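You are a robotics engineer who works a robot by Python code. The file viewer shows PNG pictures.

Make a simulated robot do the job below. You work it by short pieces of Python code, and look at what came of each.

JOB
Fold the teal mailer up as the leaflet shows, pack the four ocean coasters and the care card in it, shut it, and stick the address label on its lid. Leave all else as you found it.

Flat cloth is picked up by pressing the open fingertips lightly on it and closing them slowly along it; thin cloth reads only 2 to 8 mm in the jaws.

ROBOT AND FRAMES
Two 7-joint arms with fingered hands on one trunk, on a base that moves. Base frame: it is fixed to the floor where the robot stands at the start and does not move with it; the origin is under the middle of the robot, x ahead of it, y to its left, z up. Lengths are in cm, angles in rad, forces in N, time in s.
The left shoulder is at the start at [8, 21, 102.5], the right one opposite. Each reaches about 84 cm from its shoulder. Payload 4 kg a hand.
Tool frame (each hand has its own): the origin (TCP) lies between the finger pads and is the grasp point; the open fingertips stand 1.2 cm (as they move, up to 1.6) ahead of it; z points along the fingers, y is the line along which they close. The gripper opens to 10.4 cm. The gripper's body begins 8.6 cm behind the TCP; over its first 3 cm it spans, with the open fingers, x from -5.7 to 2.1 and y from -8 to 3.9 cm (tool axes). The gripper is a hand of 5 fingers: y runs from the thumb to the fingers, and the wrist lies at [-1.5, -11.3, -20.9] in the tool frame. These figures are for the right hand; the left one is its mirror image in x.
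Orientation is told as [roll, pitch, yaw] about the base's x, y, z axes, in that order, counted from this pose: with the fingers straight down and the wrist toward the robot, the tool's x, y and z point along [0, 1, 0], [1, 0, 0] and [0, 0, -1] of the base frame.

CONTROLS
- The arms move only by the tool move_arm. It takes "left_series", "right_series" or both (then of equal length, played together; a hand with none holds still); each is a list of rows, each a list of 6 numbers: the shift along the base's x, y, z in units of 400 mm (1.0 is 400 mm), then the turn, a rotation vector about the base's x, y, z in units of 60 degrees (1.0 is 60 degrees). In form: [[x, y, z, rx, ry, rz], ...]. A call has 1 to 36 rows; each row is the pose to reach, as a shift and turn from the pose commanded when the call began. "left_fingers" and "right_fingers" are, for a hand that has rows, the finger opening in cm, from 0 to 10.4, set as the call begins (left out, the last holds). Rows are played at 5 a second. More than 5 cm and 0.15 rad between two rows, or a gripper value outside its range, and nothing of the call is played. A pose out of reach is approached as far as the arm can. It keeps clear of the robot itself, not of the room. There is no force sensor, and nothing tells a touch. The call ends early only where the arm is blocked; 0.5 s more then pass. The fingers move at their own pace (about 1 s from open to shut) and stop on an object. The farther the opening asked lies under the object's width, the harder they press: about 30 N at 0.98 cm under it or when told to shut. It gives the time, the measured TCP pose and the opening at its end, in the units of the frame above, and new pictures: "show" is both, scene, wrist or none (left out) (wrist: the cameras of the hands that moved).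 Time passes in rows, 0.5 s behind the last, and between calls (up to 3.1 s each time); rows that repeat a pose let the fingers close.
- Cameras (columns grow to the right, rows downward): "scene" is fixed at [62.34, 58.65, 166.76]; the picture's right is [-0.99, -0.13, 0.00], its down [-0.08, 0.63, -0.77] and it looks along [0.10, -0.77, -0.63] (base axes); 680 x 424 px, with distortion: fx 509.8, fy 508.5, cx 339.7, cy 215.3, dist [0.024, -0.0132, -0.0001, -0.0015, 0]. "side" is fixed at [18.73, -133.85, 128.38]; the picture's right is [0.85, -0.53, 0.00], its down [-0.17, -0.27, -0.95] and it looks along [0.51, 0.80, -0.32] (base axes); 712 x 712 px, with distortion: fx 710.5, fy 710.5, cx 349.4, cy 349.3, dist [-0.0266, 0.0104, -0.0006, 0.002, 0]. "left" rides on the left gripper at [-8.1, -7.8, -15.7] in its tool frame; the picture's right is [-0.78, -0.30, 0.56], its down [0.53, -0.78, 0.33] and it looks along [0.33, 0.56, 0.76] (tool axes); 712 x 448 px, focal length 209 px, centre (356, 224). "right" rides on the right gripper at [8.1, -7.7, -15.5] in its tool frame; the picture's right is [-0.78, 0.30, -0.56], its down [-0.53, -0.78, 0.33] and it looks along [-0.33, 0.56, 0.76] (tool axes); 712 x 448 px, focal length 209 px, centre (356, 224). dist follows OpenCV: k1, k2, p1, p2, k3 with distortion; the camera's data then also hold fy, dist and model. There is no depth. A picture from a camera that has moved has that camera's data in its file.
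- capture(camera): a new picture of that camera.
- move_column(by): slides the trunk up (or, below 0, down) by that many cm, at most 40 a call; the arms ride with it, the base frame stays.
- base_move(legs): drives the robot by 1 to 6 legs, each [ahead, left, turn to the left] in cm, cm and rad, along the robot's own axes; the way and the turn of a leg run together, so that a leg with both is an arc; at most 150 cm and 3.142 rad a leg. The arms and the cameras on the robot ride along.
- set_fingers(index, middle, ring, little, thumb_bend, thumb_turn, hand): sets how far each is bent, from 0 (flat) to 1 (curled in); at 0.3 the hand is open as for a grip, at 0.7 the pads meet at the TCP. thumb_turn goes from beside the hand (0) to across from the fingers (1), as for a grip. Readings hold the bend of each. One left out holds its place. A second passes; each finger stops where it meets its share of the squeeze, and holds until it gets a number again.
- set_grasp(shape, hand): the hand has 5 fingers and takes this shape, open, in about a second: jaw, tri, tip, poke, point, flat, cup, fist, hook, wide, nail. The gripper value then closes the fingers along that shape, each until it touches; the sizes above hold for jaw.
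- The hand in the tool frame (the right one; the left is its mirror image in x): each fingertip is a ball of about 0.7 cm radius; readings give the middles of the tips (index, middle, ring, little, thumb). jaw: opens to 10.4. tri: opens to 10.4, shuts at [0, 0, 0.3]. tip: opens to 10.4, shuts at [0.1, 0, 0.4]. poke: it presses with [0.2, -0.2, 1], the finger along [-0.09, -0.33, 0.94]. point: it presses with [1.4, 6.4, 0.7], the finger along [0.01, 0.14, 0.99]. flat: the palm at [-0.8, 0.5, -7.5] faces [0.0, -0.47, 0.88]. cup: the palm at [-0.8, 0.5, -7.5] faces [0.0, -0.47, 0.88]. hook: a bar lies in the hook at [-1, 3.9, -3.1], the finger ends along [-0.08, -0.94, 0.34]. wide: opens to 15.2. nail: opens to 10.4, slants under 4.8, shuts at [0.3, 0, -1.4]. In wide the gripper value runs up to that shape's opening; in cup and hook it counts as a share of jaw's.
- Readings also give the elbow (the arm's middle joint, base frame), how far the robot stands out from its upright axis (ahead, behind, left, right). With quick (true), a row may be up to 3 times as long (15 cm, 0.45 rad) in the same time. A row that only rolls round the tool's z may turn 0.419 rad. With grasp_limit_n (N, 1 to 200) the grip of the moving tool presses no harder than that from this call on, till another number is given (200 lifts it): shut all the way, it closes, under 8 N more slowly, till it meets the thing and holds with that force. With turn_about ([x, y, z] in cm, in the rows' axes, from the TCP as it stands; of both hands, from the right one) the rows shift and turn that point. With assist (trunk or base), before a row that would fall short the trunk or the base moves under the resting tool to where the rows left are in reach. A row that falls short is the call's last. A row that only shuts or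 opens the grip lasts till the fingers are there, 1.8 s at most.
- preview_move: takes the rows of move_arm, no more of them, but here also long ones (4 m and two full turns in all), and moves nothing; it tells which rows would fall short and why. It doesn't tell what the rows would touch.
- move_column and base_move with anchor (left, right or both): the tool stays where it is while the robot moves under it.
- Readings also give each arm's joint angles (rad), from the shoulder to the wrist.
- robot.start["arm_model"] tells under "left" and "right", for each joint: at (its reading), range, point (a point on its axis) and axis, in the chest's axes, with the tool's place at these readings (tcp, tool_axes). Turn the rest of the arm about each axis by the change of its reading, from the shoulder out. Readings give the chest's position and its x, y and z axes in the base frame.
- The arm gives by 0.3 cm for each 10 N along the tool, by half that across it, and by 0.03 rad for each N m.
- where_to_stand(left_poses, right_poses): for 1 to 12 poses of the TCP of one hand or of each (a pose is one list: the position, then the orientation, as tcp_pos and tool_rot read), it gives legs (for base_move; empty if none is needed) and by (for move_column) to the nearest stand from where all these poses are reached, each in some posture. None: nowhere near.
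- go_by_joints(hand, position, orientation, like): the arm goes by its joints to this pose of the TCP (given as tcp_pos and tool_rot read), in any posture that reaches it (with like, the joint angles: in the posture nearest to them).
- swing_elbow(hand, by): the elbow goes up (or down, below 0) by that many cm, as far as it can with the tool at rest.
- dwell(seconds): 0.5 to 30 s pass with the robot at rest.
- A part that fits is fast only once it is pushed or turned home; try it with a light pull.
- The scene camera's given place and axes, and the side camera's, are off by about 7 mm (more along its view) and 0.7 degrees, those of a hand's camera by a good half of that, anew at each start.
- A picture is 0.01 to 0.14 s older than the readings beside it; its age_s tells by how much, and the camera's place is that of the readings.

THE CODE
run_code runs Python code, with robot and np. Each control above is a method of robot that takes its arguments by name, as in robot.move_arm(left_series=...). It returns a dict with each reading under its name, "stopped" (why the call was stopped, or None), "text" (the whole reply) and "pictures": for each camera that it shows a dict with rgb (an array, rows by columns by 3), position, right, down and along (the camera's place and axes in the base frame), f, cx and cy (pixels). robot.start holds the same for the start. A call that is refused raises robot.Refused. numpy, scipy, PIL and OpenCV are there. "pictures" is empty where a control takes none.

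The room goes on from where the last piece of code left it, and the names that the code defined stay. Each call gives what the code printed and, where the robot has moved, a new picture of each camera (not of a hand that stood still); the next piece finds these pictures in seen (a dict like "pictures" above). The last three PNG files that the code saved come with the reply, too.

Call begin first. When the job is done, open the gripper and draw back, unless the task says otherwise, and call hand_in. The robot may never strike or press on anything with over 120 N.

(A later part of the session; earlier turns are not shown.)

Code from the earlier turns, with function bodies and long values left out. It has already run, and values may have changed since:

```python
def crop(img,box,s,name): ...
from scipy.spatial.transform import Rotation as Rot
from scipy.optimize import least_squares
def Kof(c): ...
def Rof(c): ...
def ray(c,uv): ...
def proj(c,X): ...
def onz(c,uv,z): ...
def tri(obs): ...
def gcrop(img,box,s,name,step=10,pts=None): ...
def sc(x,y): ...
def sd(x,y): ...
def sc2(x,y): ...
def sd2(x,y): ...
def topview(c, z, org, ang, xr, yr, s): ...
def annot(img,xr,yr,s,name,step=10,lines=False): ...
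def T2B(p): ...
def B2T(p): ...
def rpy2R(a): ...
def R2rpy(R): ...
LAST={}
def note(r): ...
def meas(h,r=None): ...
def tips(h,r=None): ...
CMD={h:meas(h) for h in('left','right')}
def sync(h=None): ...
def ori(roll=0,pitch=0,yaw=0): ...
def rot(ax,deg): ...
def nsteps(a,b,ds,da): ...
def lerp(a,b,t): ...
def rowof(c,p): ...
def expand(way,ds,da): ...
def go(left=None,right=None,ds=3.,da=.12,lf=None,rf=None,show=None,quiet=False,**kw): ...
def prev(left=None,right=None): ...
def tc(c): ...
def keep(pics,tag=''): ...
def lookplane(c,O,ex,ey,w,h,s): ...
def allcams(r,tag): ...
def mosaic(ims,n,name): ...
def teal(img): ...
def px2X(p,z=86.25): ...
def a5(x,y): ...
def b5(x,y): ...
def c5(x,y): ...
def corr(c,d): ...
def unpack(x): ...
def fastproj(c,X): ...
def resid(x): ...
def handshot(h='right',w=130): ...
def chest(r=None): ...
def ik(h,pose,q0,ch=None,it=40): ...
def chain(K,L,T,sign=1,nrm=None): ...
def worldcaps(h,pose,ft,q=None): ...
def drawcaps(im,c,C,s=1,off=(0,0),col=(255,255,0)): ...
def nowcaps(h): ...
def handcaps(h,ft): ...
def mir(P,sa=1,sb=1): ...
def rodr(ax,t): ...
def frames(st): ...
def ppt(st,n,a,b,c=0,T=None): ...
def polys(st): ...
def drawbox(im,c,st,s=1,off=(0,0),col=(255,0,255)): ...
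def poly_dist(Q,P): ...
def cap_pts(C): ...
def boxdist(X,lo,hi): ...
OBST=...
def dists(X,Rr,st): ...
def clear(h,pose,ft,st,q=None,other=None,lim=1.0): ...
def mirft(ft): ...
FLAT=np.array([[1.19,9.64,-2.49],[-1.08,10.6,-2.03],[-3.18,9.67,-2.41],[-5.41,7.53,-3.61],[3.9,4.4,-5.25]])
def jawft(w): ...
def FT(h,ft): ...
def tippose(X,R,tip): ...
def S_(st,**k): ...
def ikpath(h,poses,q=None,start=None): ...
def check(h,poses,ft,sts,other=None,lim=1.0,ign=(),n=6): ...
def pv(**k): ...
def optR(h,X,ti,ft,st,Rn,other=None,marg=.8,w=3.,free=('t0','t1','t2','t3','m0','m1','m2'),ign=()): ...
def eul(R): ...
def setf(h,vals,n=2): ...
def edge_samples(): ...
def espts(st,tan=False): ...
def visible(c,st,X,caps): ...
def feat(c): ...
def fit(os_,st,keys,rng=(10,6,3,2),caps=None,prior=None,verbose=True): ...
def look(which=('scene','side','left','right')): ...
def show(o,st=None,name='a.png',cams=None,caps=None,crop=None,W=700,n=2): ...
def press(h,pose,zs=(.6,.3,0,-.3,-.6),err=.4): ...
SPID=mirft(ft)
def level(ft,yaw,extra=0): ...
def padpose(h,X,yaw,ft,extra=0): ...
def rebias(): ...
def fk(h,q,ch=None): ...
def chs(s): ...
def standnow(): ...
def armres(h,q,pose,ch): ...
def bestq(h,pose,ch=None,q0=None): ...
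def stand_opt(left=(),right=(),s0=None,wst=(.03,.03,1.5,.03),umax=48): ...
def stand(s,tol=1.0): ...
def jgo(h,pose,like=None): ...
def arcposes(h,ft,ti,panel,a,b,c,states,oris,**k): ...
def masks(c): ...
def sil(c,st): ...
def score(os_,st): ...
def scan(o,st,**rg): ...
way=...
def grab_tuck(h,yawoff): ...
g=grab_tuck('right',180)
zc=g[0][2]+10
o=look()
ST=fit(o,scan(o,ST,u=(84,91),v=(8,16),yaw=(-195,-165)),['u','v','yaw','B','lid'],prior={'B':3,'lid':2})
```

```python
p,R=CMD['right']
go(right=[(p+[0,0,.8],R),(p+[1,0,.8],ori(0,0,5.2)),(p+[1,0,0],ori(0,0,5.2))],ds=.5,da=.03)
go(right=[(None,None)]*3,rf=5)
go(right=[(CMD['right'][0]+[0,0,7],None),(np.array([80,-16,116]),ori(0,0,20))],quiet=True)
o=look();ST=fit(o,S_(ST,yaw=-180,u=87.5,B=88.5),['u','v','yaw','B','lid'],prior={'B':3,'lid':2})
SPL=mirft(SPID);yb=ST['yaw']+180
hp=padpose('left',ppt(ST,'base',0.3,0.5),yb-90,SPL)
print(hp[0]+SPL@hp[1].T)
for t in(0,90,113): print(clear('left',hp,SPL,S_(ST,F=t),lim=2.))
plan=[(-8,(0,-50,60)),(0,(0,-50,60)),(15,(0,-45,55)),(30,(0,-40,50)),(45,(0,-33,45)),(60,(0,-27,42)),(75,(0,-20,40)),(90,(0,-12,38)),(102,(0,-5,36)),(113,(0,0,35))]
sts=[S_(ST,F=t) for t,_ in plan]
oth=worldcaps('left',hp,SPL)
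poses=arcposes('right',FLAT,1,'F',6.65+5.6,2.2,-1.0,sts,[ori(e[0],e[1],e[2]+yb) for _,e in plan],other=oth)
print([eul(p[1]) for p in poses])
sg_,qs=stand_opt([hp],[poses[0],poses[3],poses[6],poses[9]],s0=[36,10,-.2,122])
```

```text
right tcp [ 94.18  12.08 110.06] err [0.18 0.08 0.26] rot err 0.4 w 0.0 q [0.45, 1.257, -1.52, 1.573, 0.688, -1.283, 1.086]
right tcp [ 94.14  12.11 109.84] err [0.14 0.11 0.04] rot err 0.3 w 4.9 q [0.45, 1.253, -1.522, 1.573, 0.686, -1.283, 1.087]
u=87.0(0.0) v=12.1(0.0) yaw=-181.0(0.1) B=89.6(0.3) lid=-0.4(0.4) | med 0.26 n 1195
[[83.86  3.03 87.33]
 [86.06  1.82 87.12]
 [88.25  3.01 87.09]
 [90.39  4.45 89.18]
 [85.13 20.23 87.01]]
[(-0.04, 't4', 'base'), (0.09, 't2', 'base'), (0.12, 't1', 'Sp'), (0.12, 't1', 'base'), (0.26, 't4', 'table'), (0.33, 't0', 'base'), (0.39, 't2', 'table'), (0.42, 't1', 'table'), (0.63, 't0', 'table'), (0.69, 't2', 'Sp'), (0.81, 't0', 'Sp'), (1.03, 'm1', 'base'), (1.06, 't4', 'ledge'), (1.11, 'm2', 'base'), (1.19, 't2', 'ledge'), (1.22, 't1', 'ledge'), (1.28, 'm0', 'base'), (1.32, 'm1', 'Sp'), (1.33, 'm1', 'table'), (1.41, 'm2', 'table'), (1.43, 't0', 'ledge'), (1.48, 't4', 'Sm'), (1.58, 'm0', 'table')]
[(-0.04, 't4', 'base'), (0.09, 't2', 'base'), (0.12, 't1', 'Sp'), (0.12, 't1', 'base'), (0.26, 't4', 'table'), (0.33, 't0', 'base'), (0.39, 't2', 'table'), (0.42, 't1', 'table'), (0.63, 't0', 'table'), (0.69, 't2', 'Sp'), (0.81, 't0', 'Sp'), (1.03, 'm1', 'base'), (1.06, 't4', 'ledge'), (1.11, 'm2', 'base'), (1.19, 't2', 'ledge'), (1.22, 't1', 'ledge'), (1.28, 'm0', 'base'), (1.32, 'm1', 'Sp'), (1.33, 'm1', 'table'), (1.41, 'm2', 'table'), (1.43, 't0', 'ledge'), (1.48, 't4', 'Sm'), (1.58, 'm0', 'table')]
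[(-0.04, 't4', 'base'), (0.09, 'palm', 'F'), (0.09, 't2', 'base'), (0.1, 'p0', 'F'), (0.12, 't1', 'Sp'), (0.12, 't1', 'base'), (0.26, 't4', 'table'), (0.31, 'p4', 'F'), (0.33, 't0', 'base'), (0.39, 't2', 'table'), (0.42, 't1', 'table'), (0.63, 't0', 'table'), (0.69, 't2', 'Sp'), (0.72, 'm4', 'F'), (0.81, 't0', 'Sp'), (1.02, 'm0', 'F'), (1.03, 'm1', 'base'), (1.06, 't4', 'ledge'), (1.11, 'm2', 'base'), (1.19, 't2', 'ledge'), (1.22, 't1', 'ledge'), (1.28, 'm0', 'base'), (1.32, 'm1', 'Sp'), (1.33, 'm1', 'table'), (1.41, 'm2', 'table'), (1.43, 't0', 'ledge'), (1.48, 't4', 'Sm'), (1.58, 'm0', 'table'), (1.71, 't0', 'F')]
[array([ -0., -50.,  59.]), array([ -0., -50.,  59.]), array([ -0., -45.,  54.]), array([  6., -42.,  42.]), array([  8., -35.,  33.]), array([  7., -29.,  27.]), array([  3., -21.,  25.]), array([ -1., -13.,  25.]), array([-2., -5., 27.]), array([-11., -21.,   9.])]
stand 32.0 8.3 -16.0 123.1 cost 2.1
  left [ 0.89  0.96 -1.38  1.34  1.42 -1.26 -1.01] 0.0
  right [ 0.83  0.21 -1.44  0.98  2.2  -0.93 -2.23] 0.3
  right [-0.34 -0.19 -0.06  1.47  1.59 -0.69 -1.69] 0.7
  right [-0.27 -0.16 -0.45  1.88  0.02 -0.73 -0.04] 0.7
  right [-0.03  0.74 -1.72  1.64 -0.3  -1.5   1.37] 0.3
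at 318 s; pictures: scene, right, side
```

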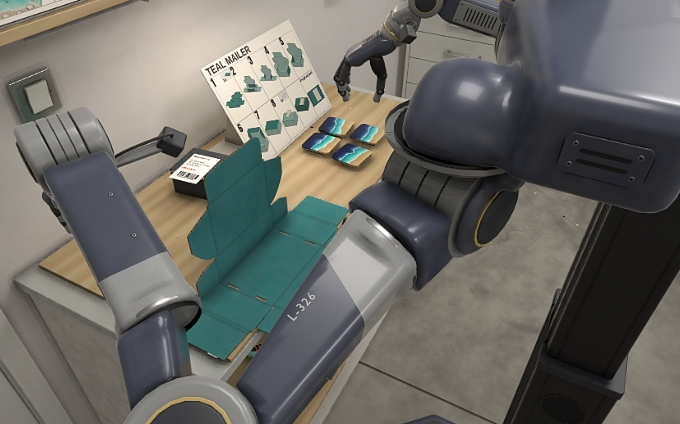

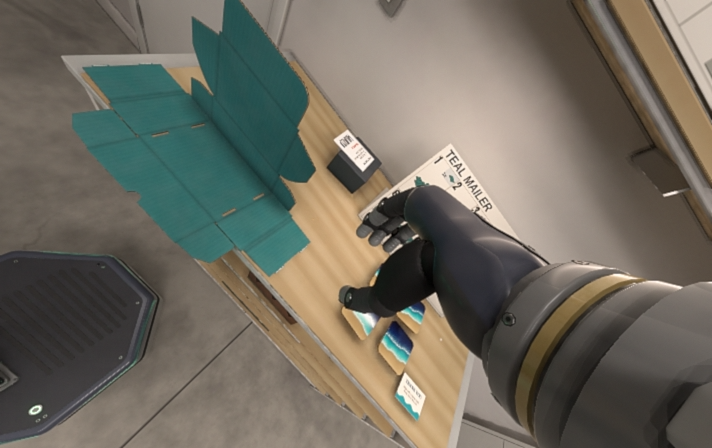

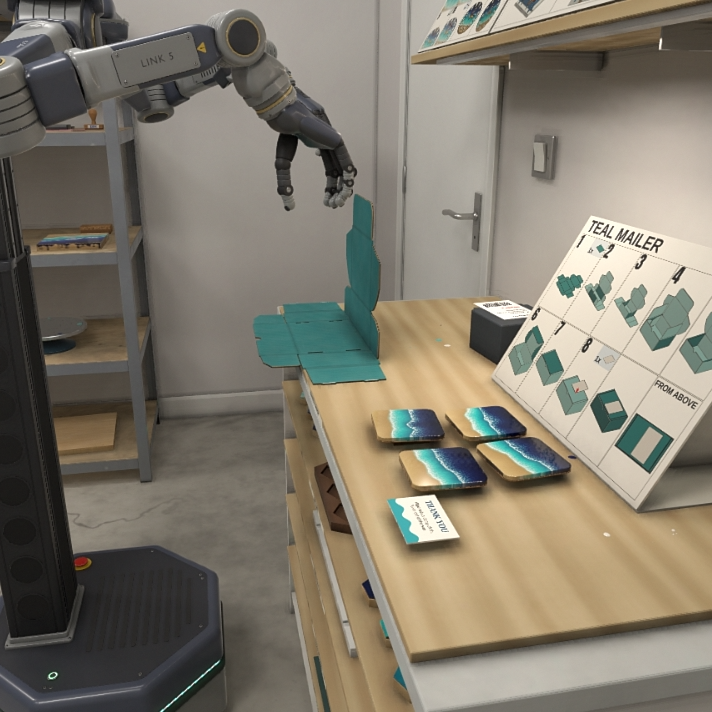

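```python
def optR(h,X,ti,ft,st,Rn,other=None,marg=.8,w=3.,ign=()):
    ft=np.array(ft);Pl,Rr,N=cap_pts(handcaps(h,ft));tip=ft[ti]
    dt=np.linalg.norm(Pl-tip,axis=1);mg=np.minimum(marg+np.maximum(dt-8,0)*.08,np.maximum(dt-.8,0)*.12)
    if other is not None: Y,Ry,_=cap_pts(other)
    def f(x):
        R=Rot.from_rotvec(x).as_matrix()@Rn;W=(Pl-tip)@R.T+X;D=dists(W,Rr,st)
        d=np.min([v for k,v in D.items() if k not in ign],0)
        r=[np.maximum(mg-d,0),x*w*.3]
        if other is not None: r.append(np.maximum(np.minimum(2.,dt*.2)-((np.linalg.norm(W[:,None]-Y,axis=2)-Ry).min(1)-Rr),0))
        return np.concatenate(r)
    x=least_squares(f,np.zeros(3),max_nfev=40).x
    return tippose(X,Rot.from_rotvec(x).as_matrix()@Rn,tip)
def cl(h,pose,ft,st,lim=1.5,ign=('base','table','ledge'),other=None,q=None):
    return ' '.join('%s/%s:%.1f'%(a,b,d) for d,a,b in [x for x in clear(h,pose,ft,st,q,other,lim) if x[2] not in ign][:8])
hp=padpose('left',ppt(ST,'base',-1.0,0),yb-90,SPL)
print(cl('left',hp,SPL,S_(ST,F=113),2))
oth=worldcaps('left',hp,SPL)
poses=arcposes('right',FLAT,1,'F',6.65+5.6,2.2,-1.0,sts,[ori(e[0],e[1],e[2]+yb) for _,e in plan],other=oth)
print([eul(p[1]) for p in poses])
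setf('right',(0,0,0,0,1,0));ftL=setf('left',(.04,0,.04,0,0,1))
go(left=(np.array([80,38,112]),ori(0,0,-45)),right=(np.array([80,-14,108]),ori(0,-15,25)),quiet=True)
stand([31,8,np.radians(-14),124])
print(CMD['left'][0],CMD['right'][0])
app=[(poses[0][0]+[-4,-20,14],poses[2][1]),(poses[0][0]+[-3,-20,-1],poses[0][1]),(poses[0][0]+[-1,0,-1],poses[0][1])]
pv(right=app+poses);pv(left=[(hp[0]+[-2,0,10],hp[1]),hp])
check('right',app+poses,FLAT,[ST]*3+sts,other=oth,n=3)
```

```text
t1/Sp:0.2 t3/B:1.0 t4/Sm:1.0 m3/B:1.1 t2/Sp:1.1 palm/lid:1.1 palm/F:1.1 t0/Sp:1.2
[array([ -0., -50.,  59.]), array([ -0., -50.,  59.]), array([ -0., -45.,  54.]), array([  6., -42.,  42.]), array([  8., -35.,  33.]), array([  7., -29.,  27.]), array([  3., -21.,  25.]), array([ -1., -13.,  25.]), array([-2., -5., 27.]), array([-3.,  0., 28.])]
stand now [31.31  7.41] -14.0 124.1
[77.19 17.8  97.65] [ 64.7  -32.4   93.86]
right hand would fall short: row 11, 12, 13 (row 11: joint 5 at its end (1 is at the shoulder); short by 1.9 cm and 0.157 rad; another posture of the arm reaches the last pose; with assist the robot looks for a place from which the rows are in reach)
every row is in reach
0 [ 67.27 -13.82  88.96] ik 0.0 0.0 j1 0.05 
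1 [ 68.27 -13.82  73.96] ik 0.0 0.0 j6 0.58 
2 [70.27  6.18 73.96] ik 0.0 0.0 j5 0.68 
3 [71.27  6.18 74.96] ik 0.0 0.0 j5 0.66 m1/F:0.1 t1/F:0.1 t0/F:0.6
4 [71.08  6.18 75.73] ik 0.0 0.0 j5 0.73 t1/F:0.1 m1/F:0.2 t2/F:0.6
5 [70.21  5.86 77.7 ] ik 0.0 0.0 j1 0.70 t1/F:0.1 t2/F:0.2 m1/F:0.3
6 [69.14  6.59 79.64] ik 0.0 0.0 j2 0.71 t1/F:0.1 t2/F:0.1 m1/F:0.5
7 [68.48  7.15 81.82] ik 0.0 0.0 j2 0.54 t2/F:0.1 t1/F:0.1 m1/F:0.7
8 [68.58  7.41 83.76] ik 0.0 0.0 j2 0.41 t2/F:0.1 t1/F:0.1 m1/F:0.9
9 [69.09  7.26 85.62] ik 0.0 0.0 j2 0.28 t2/F:0.1 t1/F:0.1
10 [69.92  6.78 87.42] ik 0.0 0.0 j2 0.14 t2/F:0.1 t1/F:0.1
11 [70.78  6.29 88.79] ik 0.0 0.0 j2 0.07 t2/F:0.1 t1/F:0.1
12 [71.78  5.84 89.63] ik 0.0 0.0 j2 0.05 t1/F:0.1 t2/F:0.1
at 332 s; pictures: scene, right, left, side
```

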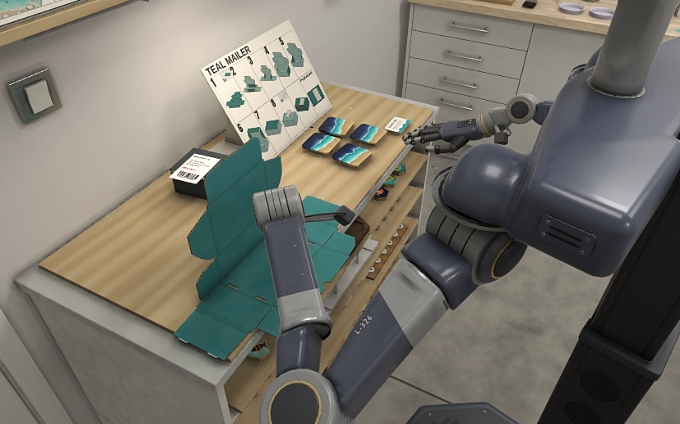

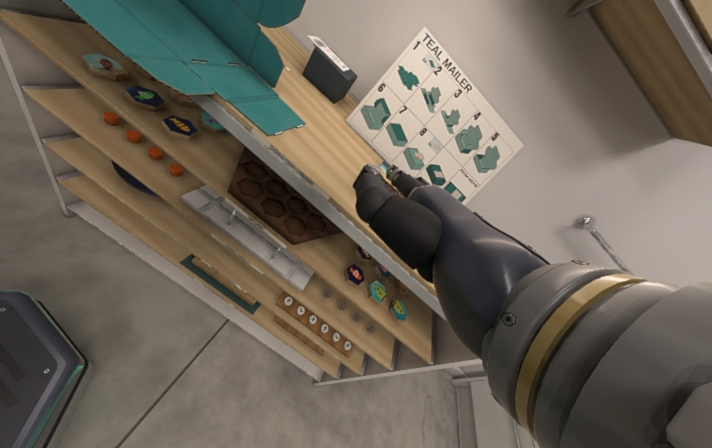

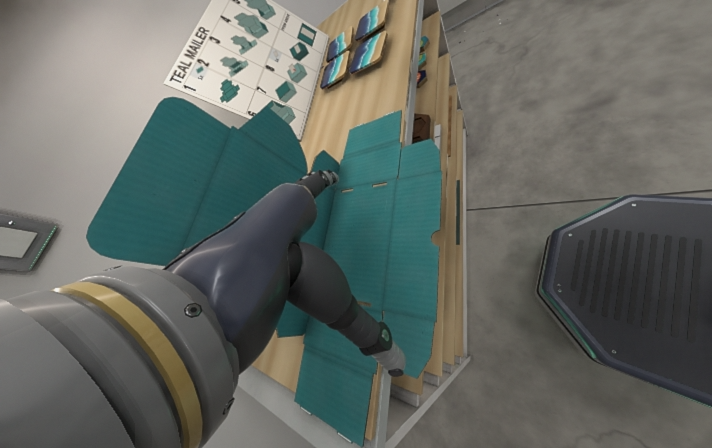

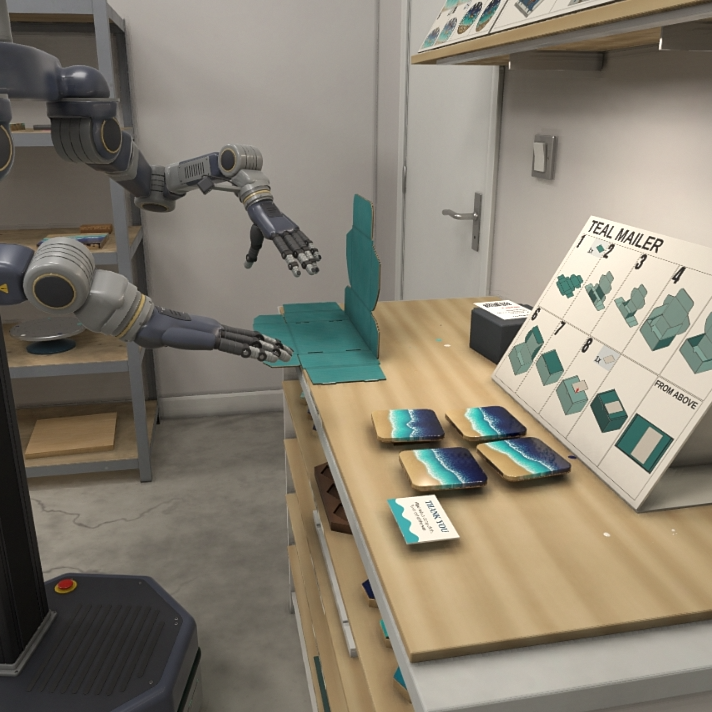

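```python
for last in([(3,-22,30)]*4,[(0,-25,45),(0,-22,45),(0,-20,45),(0,-18,45)]):
    P2=poses[:6]+arcposes('right',FLAT,1,'F',6.65+5.6,2.2,-1.0,sts[6:],[ori(*e) for e in last],other=oth)
    print([eul(p[1]) for p in P2[6:]]);pv(right=app+P2)
    for p,s_ in zip(P2[6:],sts[6:]): print('  ',cl('right',p,FLAT,s_,1.5,(),oth))
```

```text
[array([  5., -22.,  24.]), array([  3., -22.,  24.]), array([  2., -21.,  24.]), array([  0., -21.,  25.])]
right hand would fall short: row 12, 13 (row 12: joint 5 at its end (1 is at the shoulder); short by 0.7 cm and 0.017 rad; another posture of the arm reaches the last pose; with assist the robot looks for a place from which the rows are in reach)
   t1/F:0.1 t2/F:0.1 m1/F:1.1 m2/F:1.1 t3/F:1.2
   t2/F:0.1 t1/F:0.1 m1/F:1.3 m2/F:1.3 t3/F:1.4
   t2/F:0.1 t1/F:0.1 m2/F:1.4 m1/F:1.4 t3/F:1.4
   t2/F:0.1 t1/F:0.1 m2/F:1.4 t3/F:1.4 m1/F:1.4
[array([  5., -26.,  26.]), array([ -0., -22.,  27.]), array([ -4., -19.,  29.]), array([ -7., -16.,  32.])]
right hand would fall short: row 12, 13 (row 12: joint 5 at its end (1 is at the shoulder); short by 1.3 cm and 0.07 rad; another posture of the arm reaches the last pose; with assist the robot looks for a place from which the rows are in reach)
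   t2/F:0.1 t1/F:0.1 m2/F:1.1 t3/F:1.1 m1/F:1.1
   t2/F:0.1 t1/F:0.1 t3/F:1.2 m2/F:1.2 m1/F:1.3
   t2/F:0.1 t1/F:0.1 t3/F:1.2 m2/F:1.3 m1/F:1.4
   t2/F:0.1 t1/F:0.1 t3/F:1.3 m2/F:1.3 m1/F:1.4
at 332 s; pictures: scene, side
```

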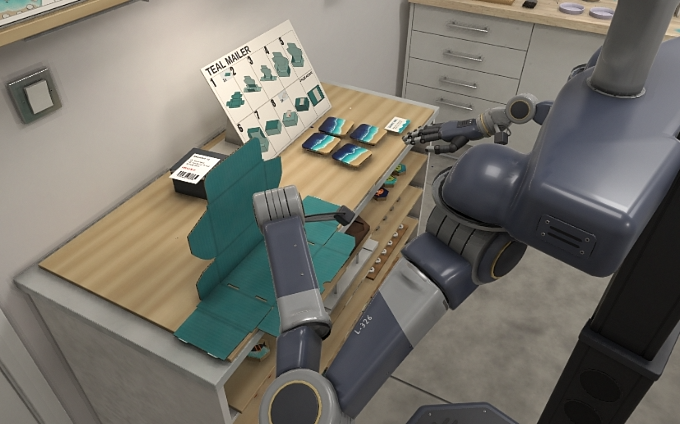

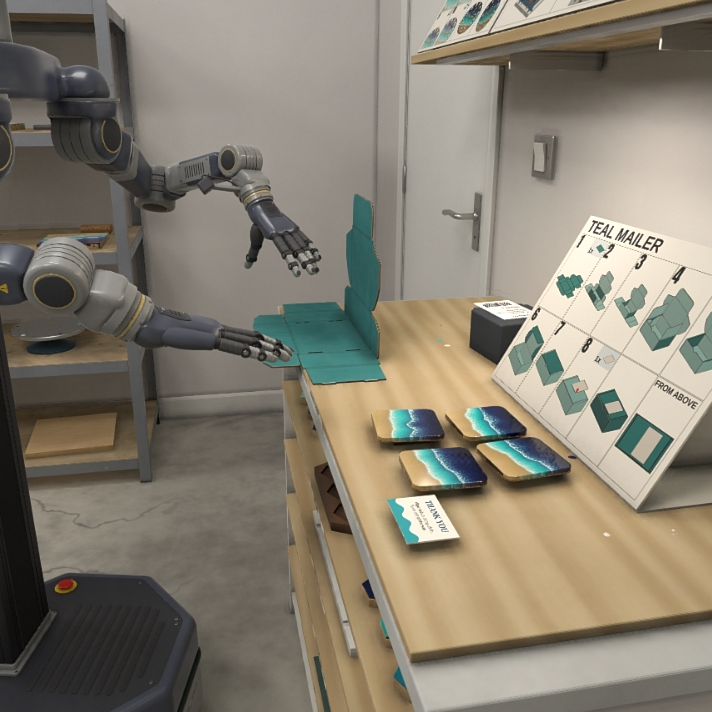

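```python
go(left=[(hp[0]+[-2,0,10],hp[1]),(hp[0]+[0,0,1.5],hp[1])],right=app[:2])
press('left',hp,zs=(.3,0,-.3,-.6,-.8),err=.6)
go(right=app[2])
for i in range(0,6):
    go(right=poses[i],ds=.6,da=.05,quiet=True)
    if i>=3: note(robot.dwell(seconds=2))
print(LAST['right_joint angles'],B2T(LAST['right_elbow']))
o=look();S1=fit(o,scan(o,ST,F=(30,75)),['u','v','yaw','F','rb','dz'],rng=(8,4,2));show(o,S1)
pv(right=poses[6:])
```

```text
left tcp [86.51 13.17 87.43] err [0.05 0.18 0.06] rot err 0.2 w 15.55 q [0.836, 1.098, -1.473, 1.248, 1.588, -1.185, -1.054]
right tcp [ 67.97 -13.92  73.97] err [-0.3  -0.1   0.01] rot err 0.4 w 5.21 q [1.15, 0.471, -1.541, 0.724, 2.328, -1.375, -2.302]
0.3 [-0.08  0.21  0.06] [87.45 87.83 87.48 89.43 87.63] 15.55
0 [ 0.01 -0.05  0.08] [87.17 87.55 87.2  89.15 87.35] 15.59
-0.3 [0.13 0.09 0.21] [87.12 87.36 87.   88.96 87.12] 15.64
-0.6 [0.26 0.07 0.49] [87.01 87.3  87.09 88.92 87.13] 15.77
-0.8 [0.   0.01 0.49] [87.12 87.13 87.05 88.71 87.05] 15.9
right tcp [70.25  6.07 74.04] err [-0.02 -0.1   0.08] rot err 0.3 w 5.17 q [0.871, 0.204, -1.489, 0.916, 2.288, -0.939, -2.334]
[0.981, 0.578, -2.264, 1.782, 2.595, 0.501, -1.901] [ 38.56 -31.73  99.51]
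scan {'F': 52.5}
u=87.6(0.0) v=12.0(0.0) yaw=-183.8(0.1) F=37.1(0.3) rb=-5.8(0.1) dz=0.7(0.0) | med 0.40 n 714
right hand would fall short: row 2, 3, 4 (row 2: joint 5 at its end (1 is at the shoulder); short by 1.9 cm and 0.157 rad; another posture of the arm reaches the last pose; with assist the robot looks for a place from which the rows are in reach)
at 356 s; pictures: scene, right, left, side, a.png
```

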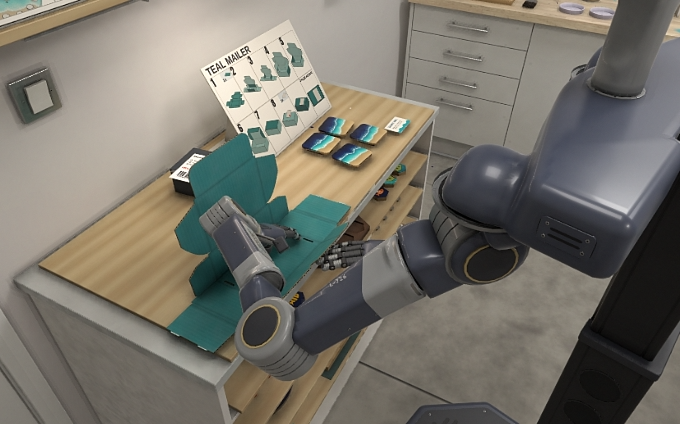

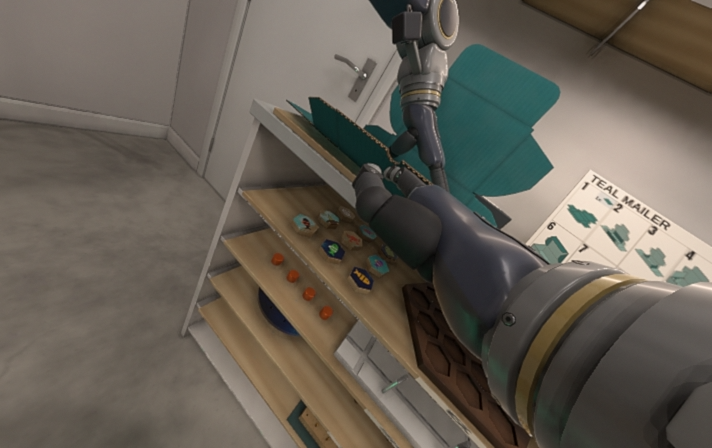

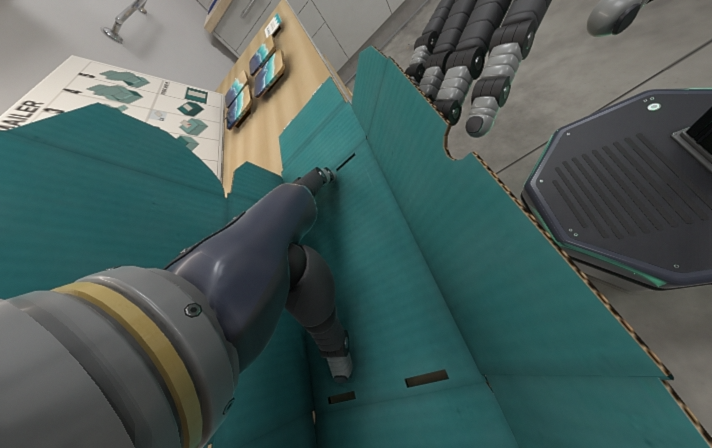

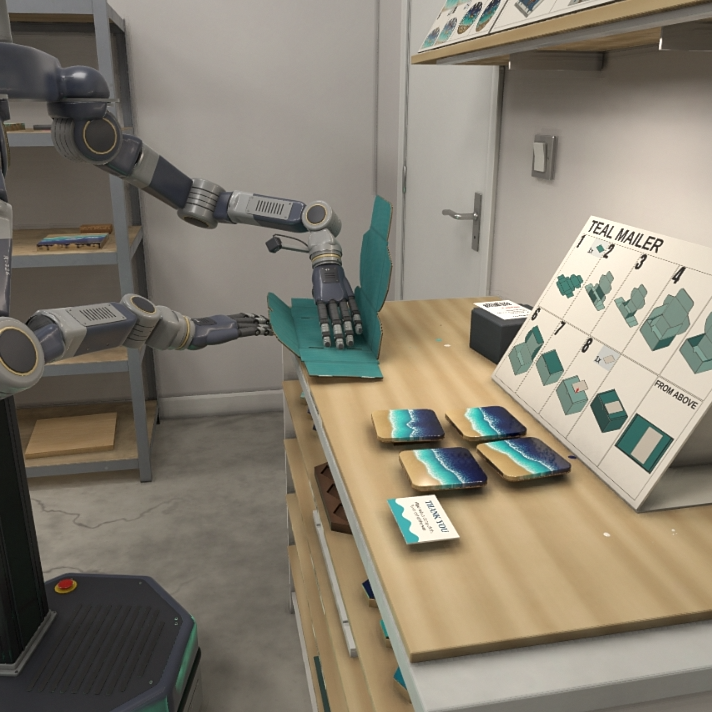

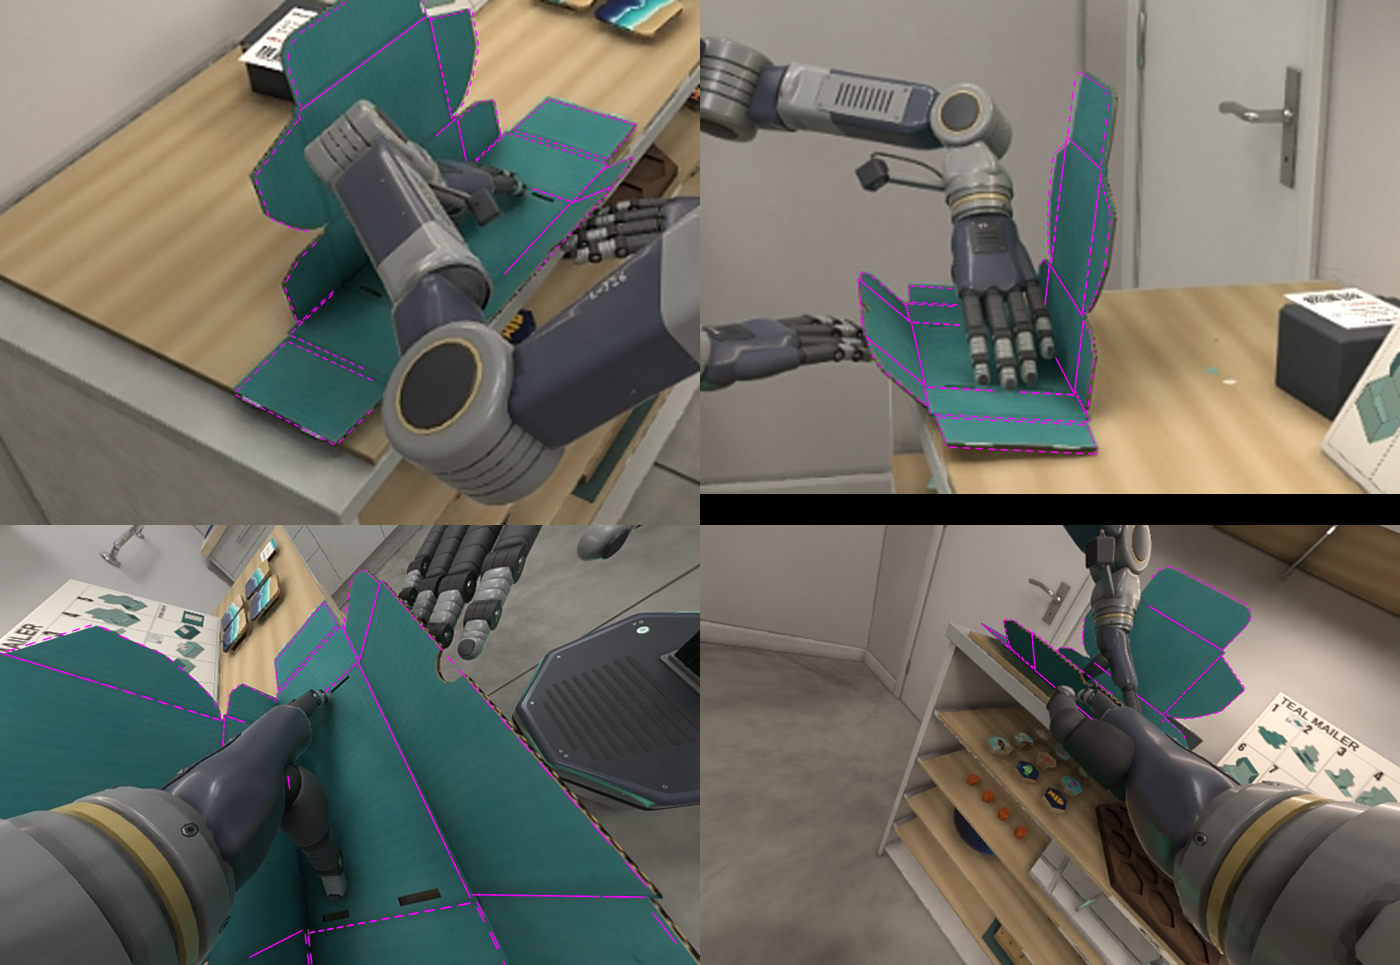

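```python
print(meas('left')[0]-CMD['left'][0],tips('left')[:,2],LAST['left_bend'],meas('right')[0]-CMD['right'][0],tips('right'))
go(left=(CMD['left'][0]+[0,0,-.6],None))
note(robot.dwell(seconds=15))
o=look();S1=fit(o,scan(o,S1,F=(30,75)),['u','v','yaw','F','rb','dz'],rng=(8,4,2))
print(meas('left')[0]-CMD['left'][0],tips('left')[:,2],meas('right')[0]-CMD['right'][0])
go(right=[(poses[5][0]+[-4,0,-3],None),(poses[5][0]+[-6,-10,-1],None)],ds=1.5)
o=look();S1=fit(o,scan(o,S_(S1,rb=0,dz=0),F=(10,60)),['u','v','yaw','F','B'],rng=(8,4,2));show(o,S1)
print(meas('left')[0]-CMD['left'][0],tips('left'))
```

```text
[ 0.14 -0.22  0.68] [87.64 87.38 87.64 89.23 87.49] [0.04, 0.0, 0.03, 0.0, 0.13, 1.0] [-0.33  0.12 -0.01] [[74.21 11.65 90.63]
 [76.44 10.23 90.33]
 [76.94  7.5  89.69]
 [75.52  4.86 90.07]
 [67.52 11.22 90.96]]
left tcp [86.73 12.79 85.31] err [ 0.26 -0.2   0.84] rot err 1.7 w 15.69 q [0.833, 1.04, -1.468, 1.201, 1.578, -1.143, -1.119]
scan {'F': 52.5}
u=87.7(0.0) v=12.1(0.0) yaw=-184.2(0.1) F=53.8(0.2) rb=-1.9(0.1) dz=0.2(0.0) | med 0.41 n 827
[ 0.31 -0.38  1.01] [87.07 87.06 86.95 88.99 87.08] [-0.16 -0.13 -0.05]
STOP None ['right hand out of reach, approached as far as the arm can: row 8 (row 8: joint 3 at its end (1 is at the shoulder); short by 0.8 cm and 0.0 rad)']
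right aim [62.58 -2.59 82.76] is [63.73  2.53 81.83]
Traceback (most recent call last):
  File "code50", line 7, in <module>
    go(right=[(poses[5][0]+[-4,0,-3],None),(poses[5][0]+[-6,-10,-1],None)],ds=1.5)
    ~~^^^^^^^^^^^^^^^^^^^^^^^^^^^^^^^^^^^^^^^^^^^^^^^^^^^^^^^^^^^^^^^^^^^^^^^^^^^^
  File "code6", line 55, in go
    raise RuntimeError('stopped')
RuntimeError: stopped
at 375 s; pictures: scene, right, left, side
```

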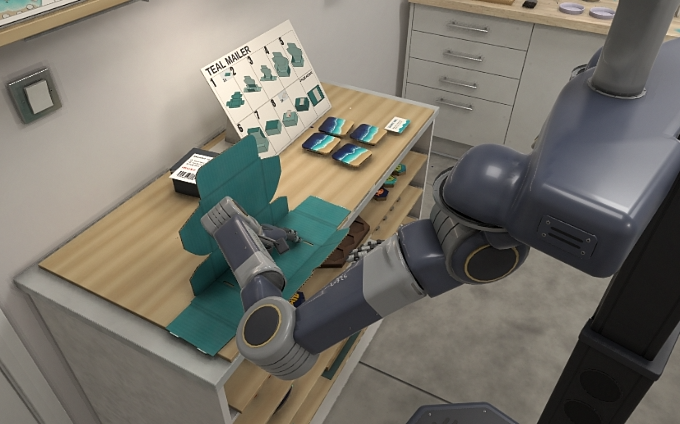

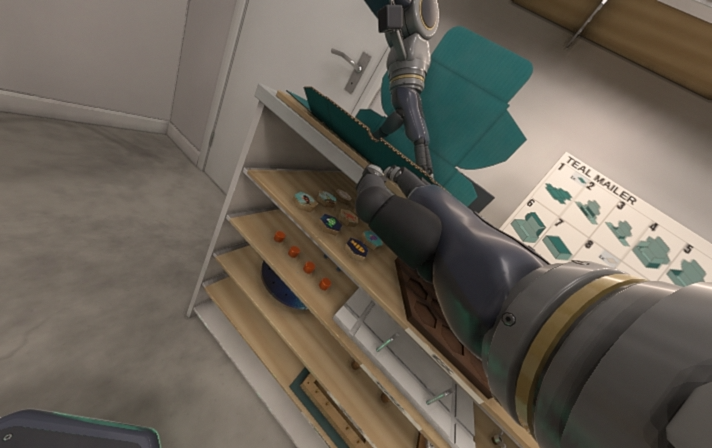

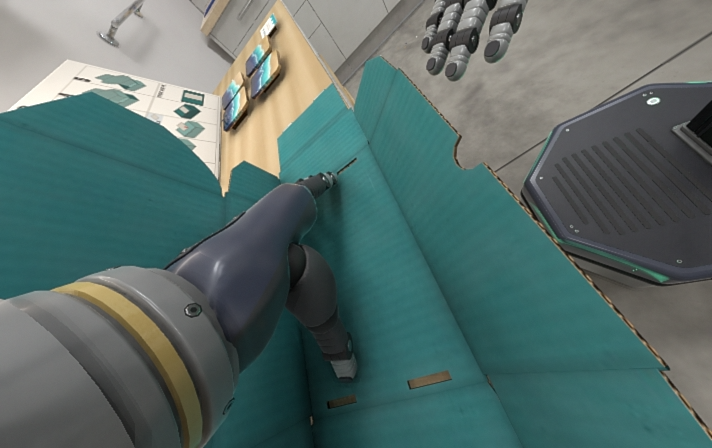

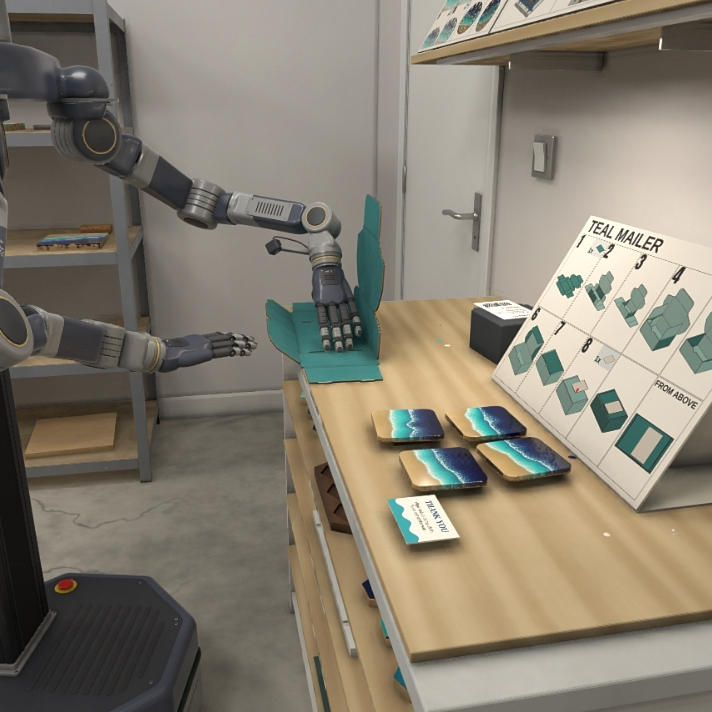

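```python
o=look();S1=fit(o,scan(o,S_(S1,rb=0,dz=0),F=(10,60)),['u','v','yaw','F'],rng=(8,4,2));ST=S1
def jpath_clear(h,q1,st,other=None):
    q0=np.array(LAST[h+'_joint angles']);w=[]
    for t in np.linspace(0,1,15):
        q=q0+(q1-q0)*t;p,R,_,_=fk(h,q);c=clear(h,(p,R),LAST[h+'_fingertips'],st,q,other,8)
        if c:w.append(c[0])
    return min(w) if w else None
pa=(np.array([64,-6,88]),ori(0,-28,30))
for q0 in([.3,.6,-1.5,1.8,0,-.8,.5],[.6,.9,-1.9,1.8,-.3,-.8,.9],[0,0,-.5,1.8,0,-.7,0]):
    q,c=bestq('right',pa,q0=np.array(q0));print(q,c,jpath_clear('right',q,ST,nowcaps('left')))
print(LAST['right_joint angles'])
pv(right=[(np.array([64,0,92]),None),(np.array([62,-15,100]),ori(0,-20,10))])
```

```text
scan {'F': 39.2}
u=87.9(0.0) v=12.1(0.0) yaw=-184.1(0.1) F=36.9(0.3) | med 0.45 n 769
[ 1.51  0.93 -2.47  2.08 -0.33 -0.3   0.96] 8.717607509883857 (2.35, 't2', 'F')
[ 1.51  0.93 -2.47  2.08 -0.33 -0.3   0.96] 8.717607507746484 (2.35, 't2', 'F')
[-0.19 -0.49  0.08  2.08  0.94 -0.77 -1.04] 1.955155909997143 (2.75, 't2', 'F')
[1.056, 0.812, -2.555, 1.847, 2.171, 0.586, -1.337]
right hand would fall short: row 2 (row 2: the arm would meet the robot's body; short by 0.5 cm and 0.017 rad; the last pose is in reach with the trunk moved by 5.0 cm; with assist the robot looks for a place from which the rows are in reach)
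at 375 s; pictures: scene, side
```

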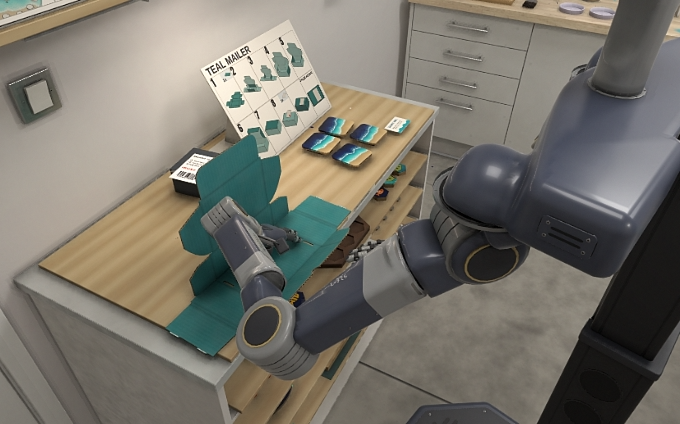

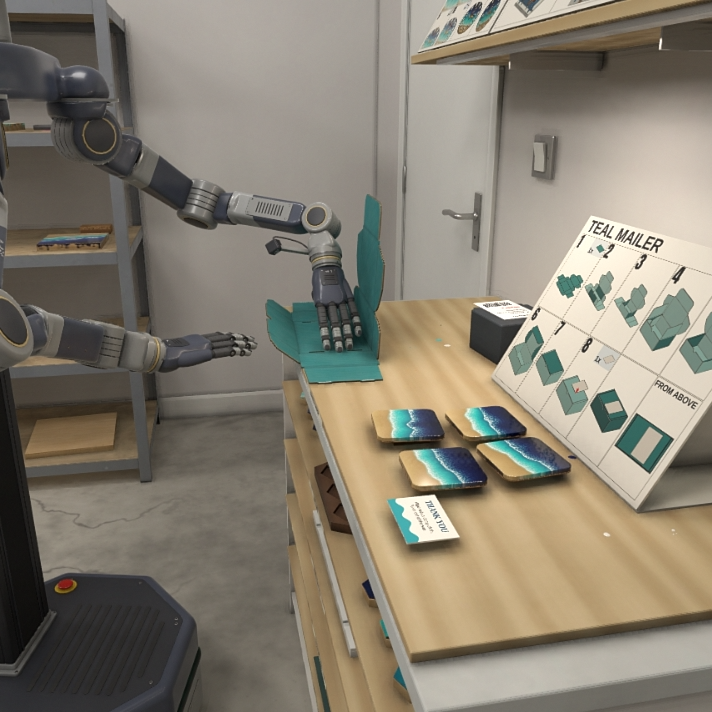

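```python
pa=(np.array([63,-2,84]),ori(0,-30,25))
q,c=bestq('right',pa,q0=np.array([0,0,-.5,1.8,0,-.7,0]));print(q,c,jpath_clear('right',q,ST,nowcaps('left')))
jgo('right',pa,q)
yb=ST['yaw']+180
plan=[(30,(0,-38,35)),(45,(0,-33,30)),(60,(0,-27,25)),(75,(0,-22,22)),(90,(0,-17,22)),(100,(0,-12,22)),(111,(0,-8,22))]
sts=[S_(ST,F=t) for t,_ in plan];oth=nowcaps('left')
poses=arcposes('right',FLAT,1,'F',6.65+5.7,2.0,-1.0,sts,[ori(e[0],e[1],e[2]+yb) for _,e in plan],other=oth)
print([eul(p[1]) for p in poses]);pv(right=poses)
print(cl('left',meas('left'),LAST['left_fingertips'],sts[-1],2),meas('left')[0]-CMD['left'][0])
```

```text
[-0.14 -0.59 -0.16  1.96  0.92 -0.43 -1.13] 1.0099169830233703 (2.75, 't2', 'F')
right None [-0.04 -0.03 -0.07] [-0.11, -0.6, -0.175, 1.965, 0.93, -0.436, -1.155]
[array([  0., -38.,  31.]), array([  1., -33.,  25.]), array([ -0., -27.,  21.]), array([ -0., -22.,  18.]), array([ -0., -17.,  18.]), array([  0., -12.,  18.]), array([ 0., -8., 18.])]
every row is in reach
t1/Sp:0.1 palm/F:0.7 t0/Sp:1.0 t2/Sp:1.1 p0/F:1.1 t3/B:1.3 m1/Sp:1.4 m3/B:1.4 [ 0.29 -0.36  1.02]
at 379 s; pictures: scene, right, side
```

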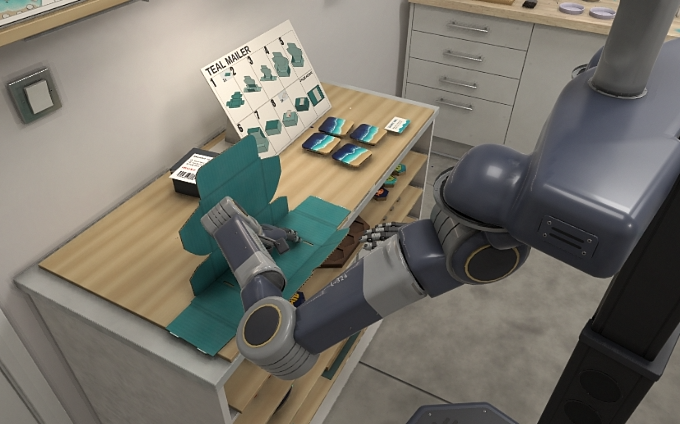

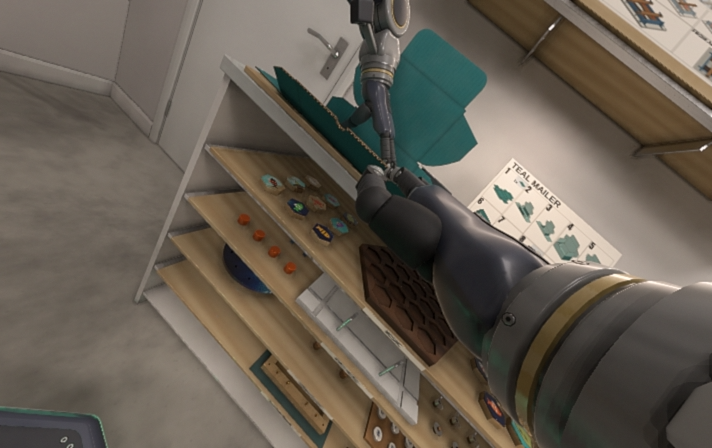

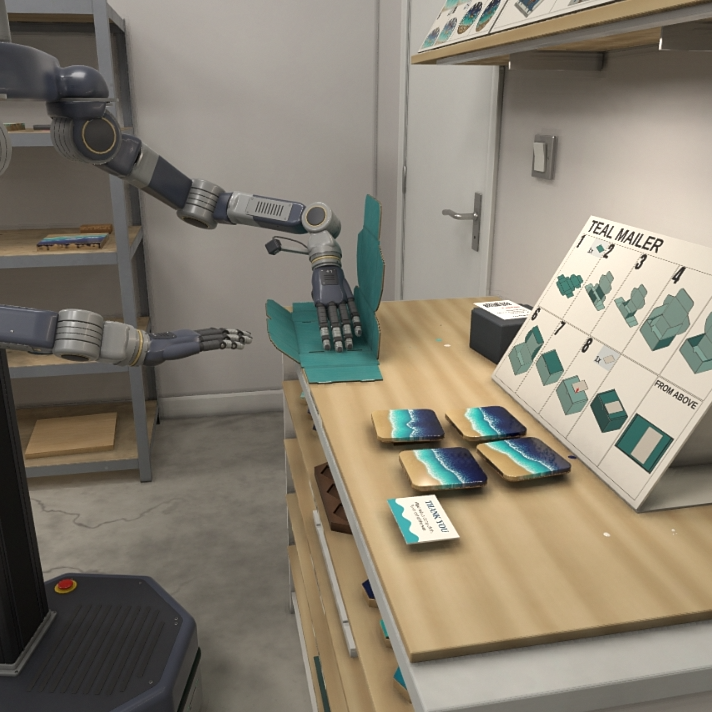

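```python
go(right=[(poses[0][0]+[-3,0,-1.5],poses[0][1]),poses[0]],quiet=True)
for i in range(1,6):
    go(right=poses[i],ds=.5,da=.05,quiet=True);note(robot.dwell(seconds=6))
    if i in(3,5):
        o=look();S1=fit(o,scan(o,ST,F=(plan[i][0]-20,plan[i][0]+10)),['u','v','yaw','F','rb','dz'],rng=(8,4,2))
show(o,S1)
```

```text
scan {'F': 75.0}
u=87.6(0.0) v=12.0(0.0) yaw=-183.7(0.1) F=74.7(0.2) rb=-2.1(0.1) dz=0.3(0.0) | med 0.42 n 758
scan {'F': 102.5}
u=87.5(0.0) v=12.1(0.0) yaw=-183.7(0.1) F=100.3(0.3) rb=-2.7(0.1) dz=0.3(0.0) | med 0.50 n 698
at 419 s; pictures: scene, right, side, a.png
```

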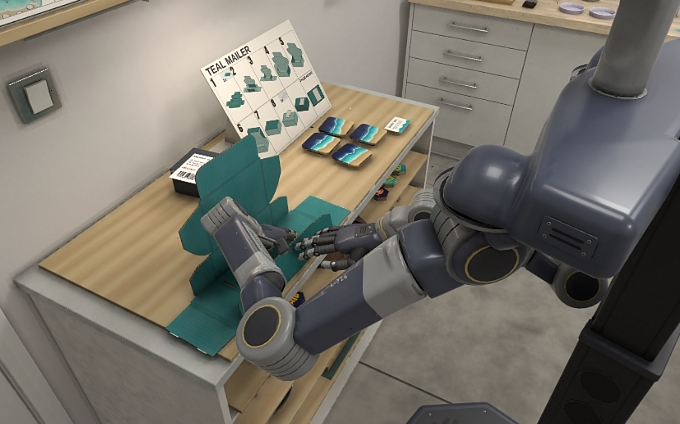

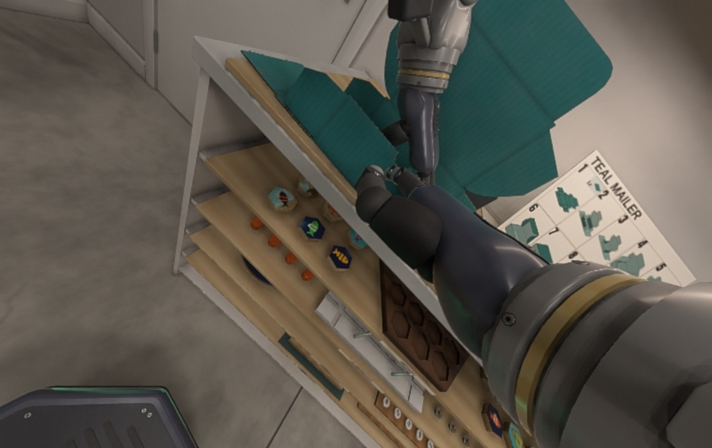

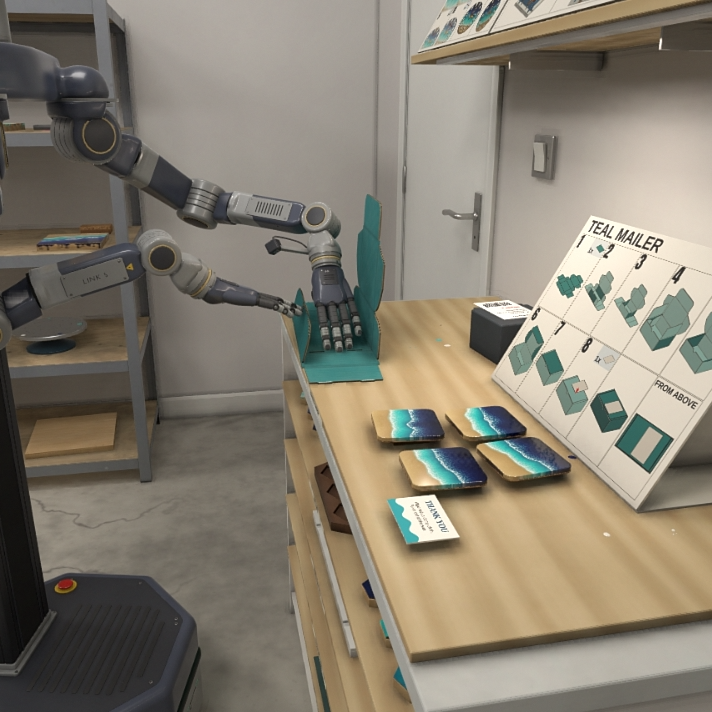

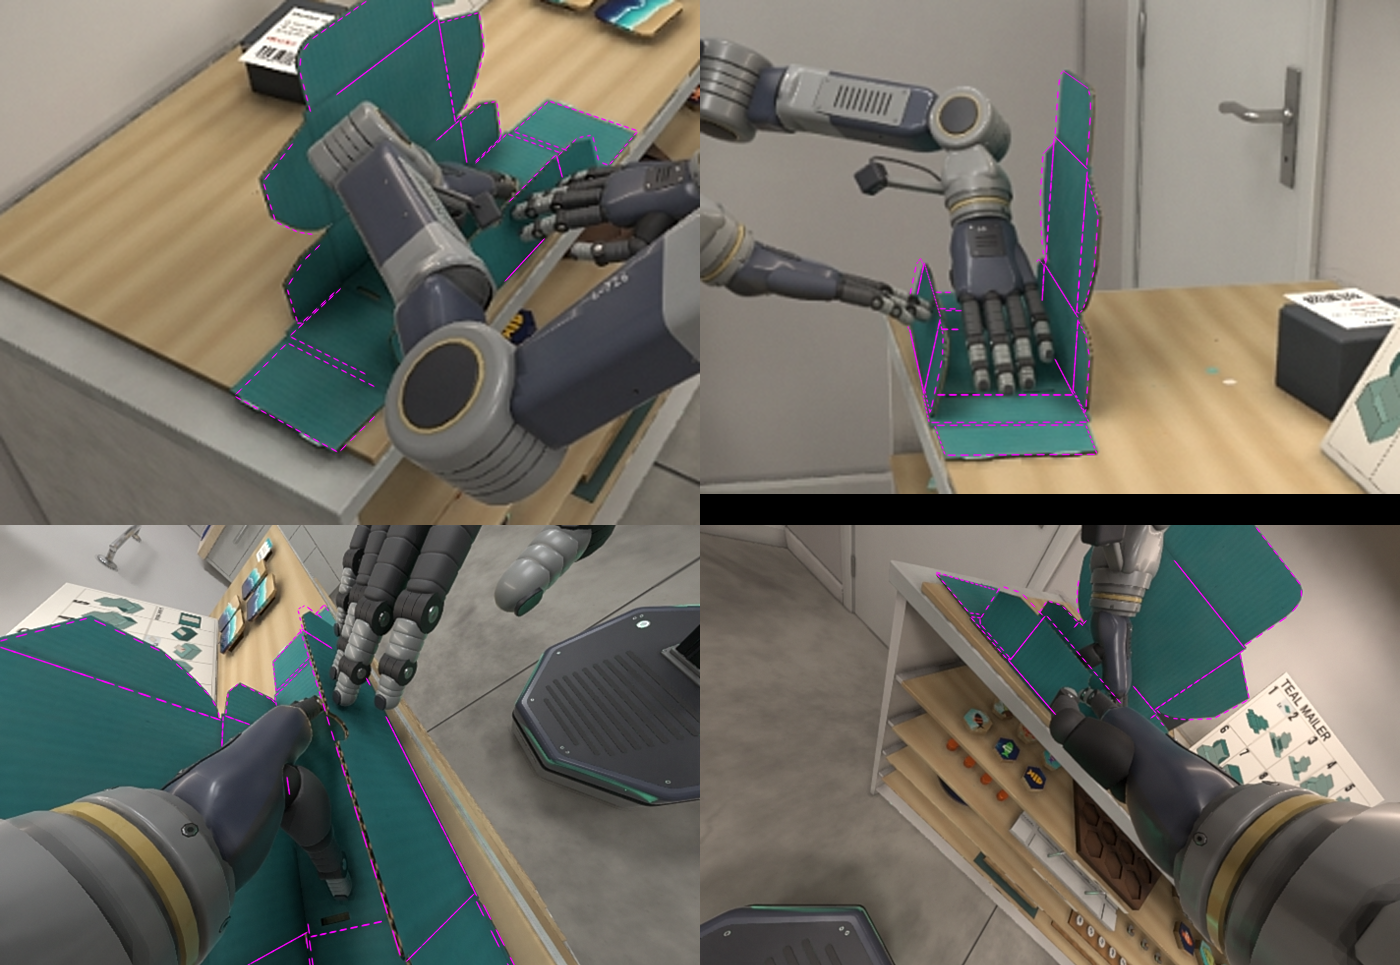

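```python
go(right=poses[6],ds=.5,da=.05,quiet=True);note(robot.dwell(seconds=30))
o=look();S1=fit(o,S_(ST,F=111,B=88),['u','v','yaw','F','B'],rng=(8,4,2))
go(right=[poses[4],(poses[4][0]+[-4,0,0],None)],ds=1,quiet=True)
o=look();ST=fit(o,scan(o,S1,F=(70,110)),['u','v','yaw','F','B'],rng=(8,4,2));show(o,ST)
```

```text
u=87.8(0.0) v=12.1(0.0) yaw=-184.3(0.1) F=110.6(0.3) B=87.3(0.1) | med 0.42 n 700
scan {'F': 86.7}
u=87.6(0.0) v=12.1(0.0) yaw=-184.1(0.1) F=87.0(0.2) B=86.9(0.1) | med 0.47 n 820
at 452 s; pictures: scene, right, side, a.png
```

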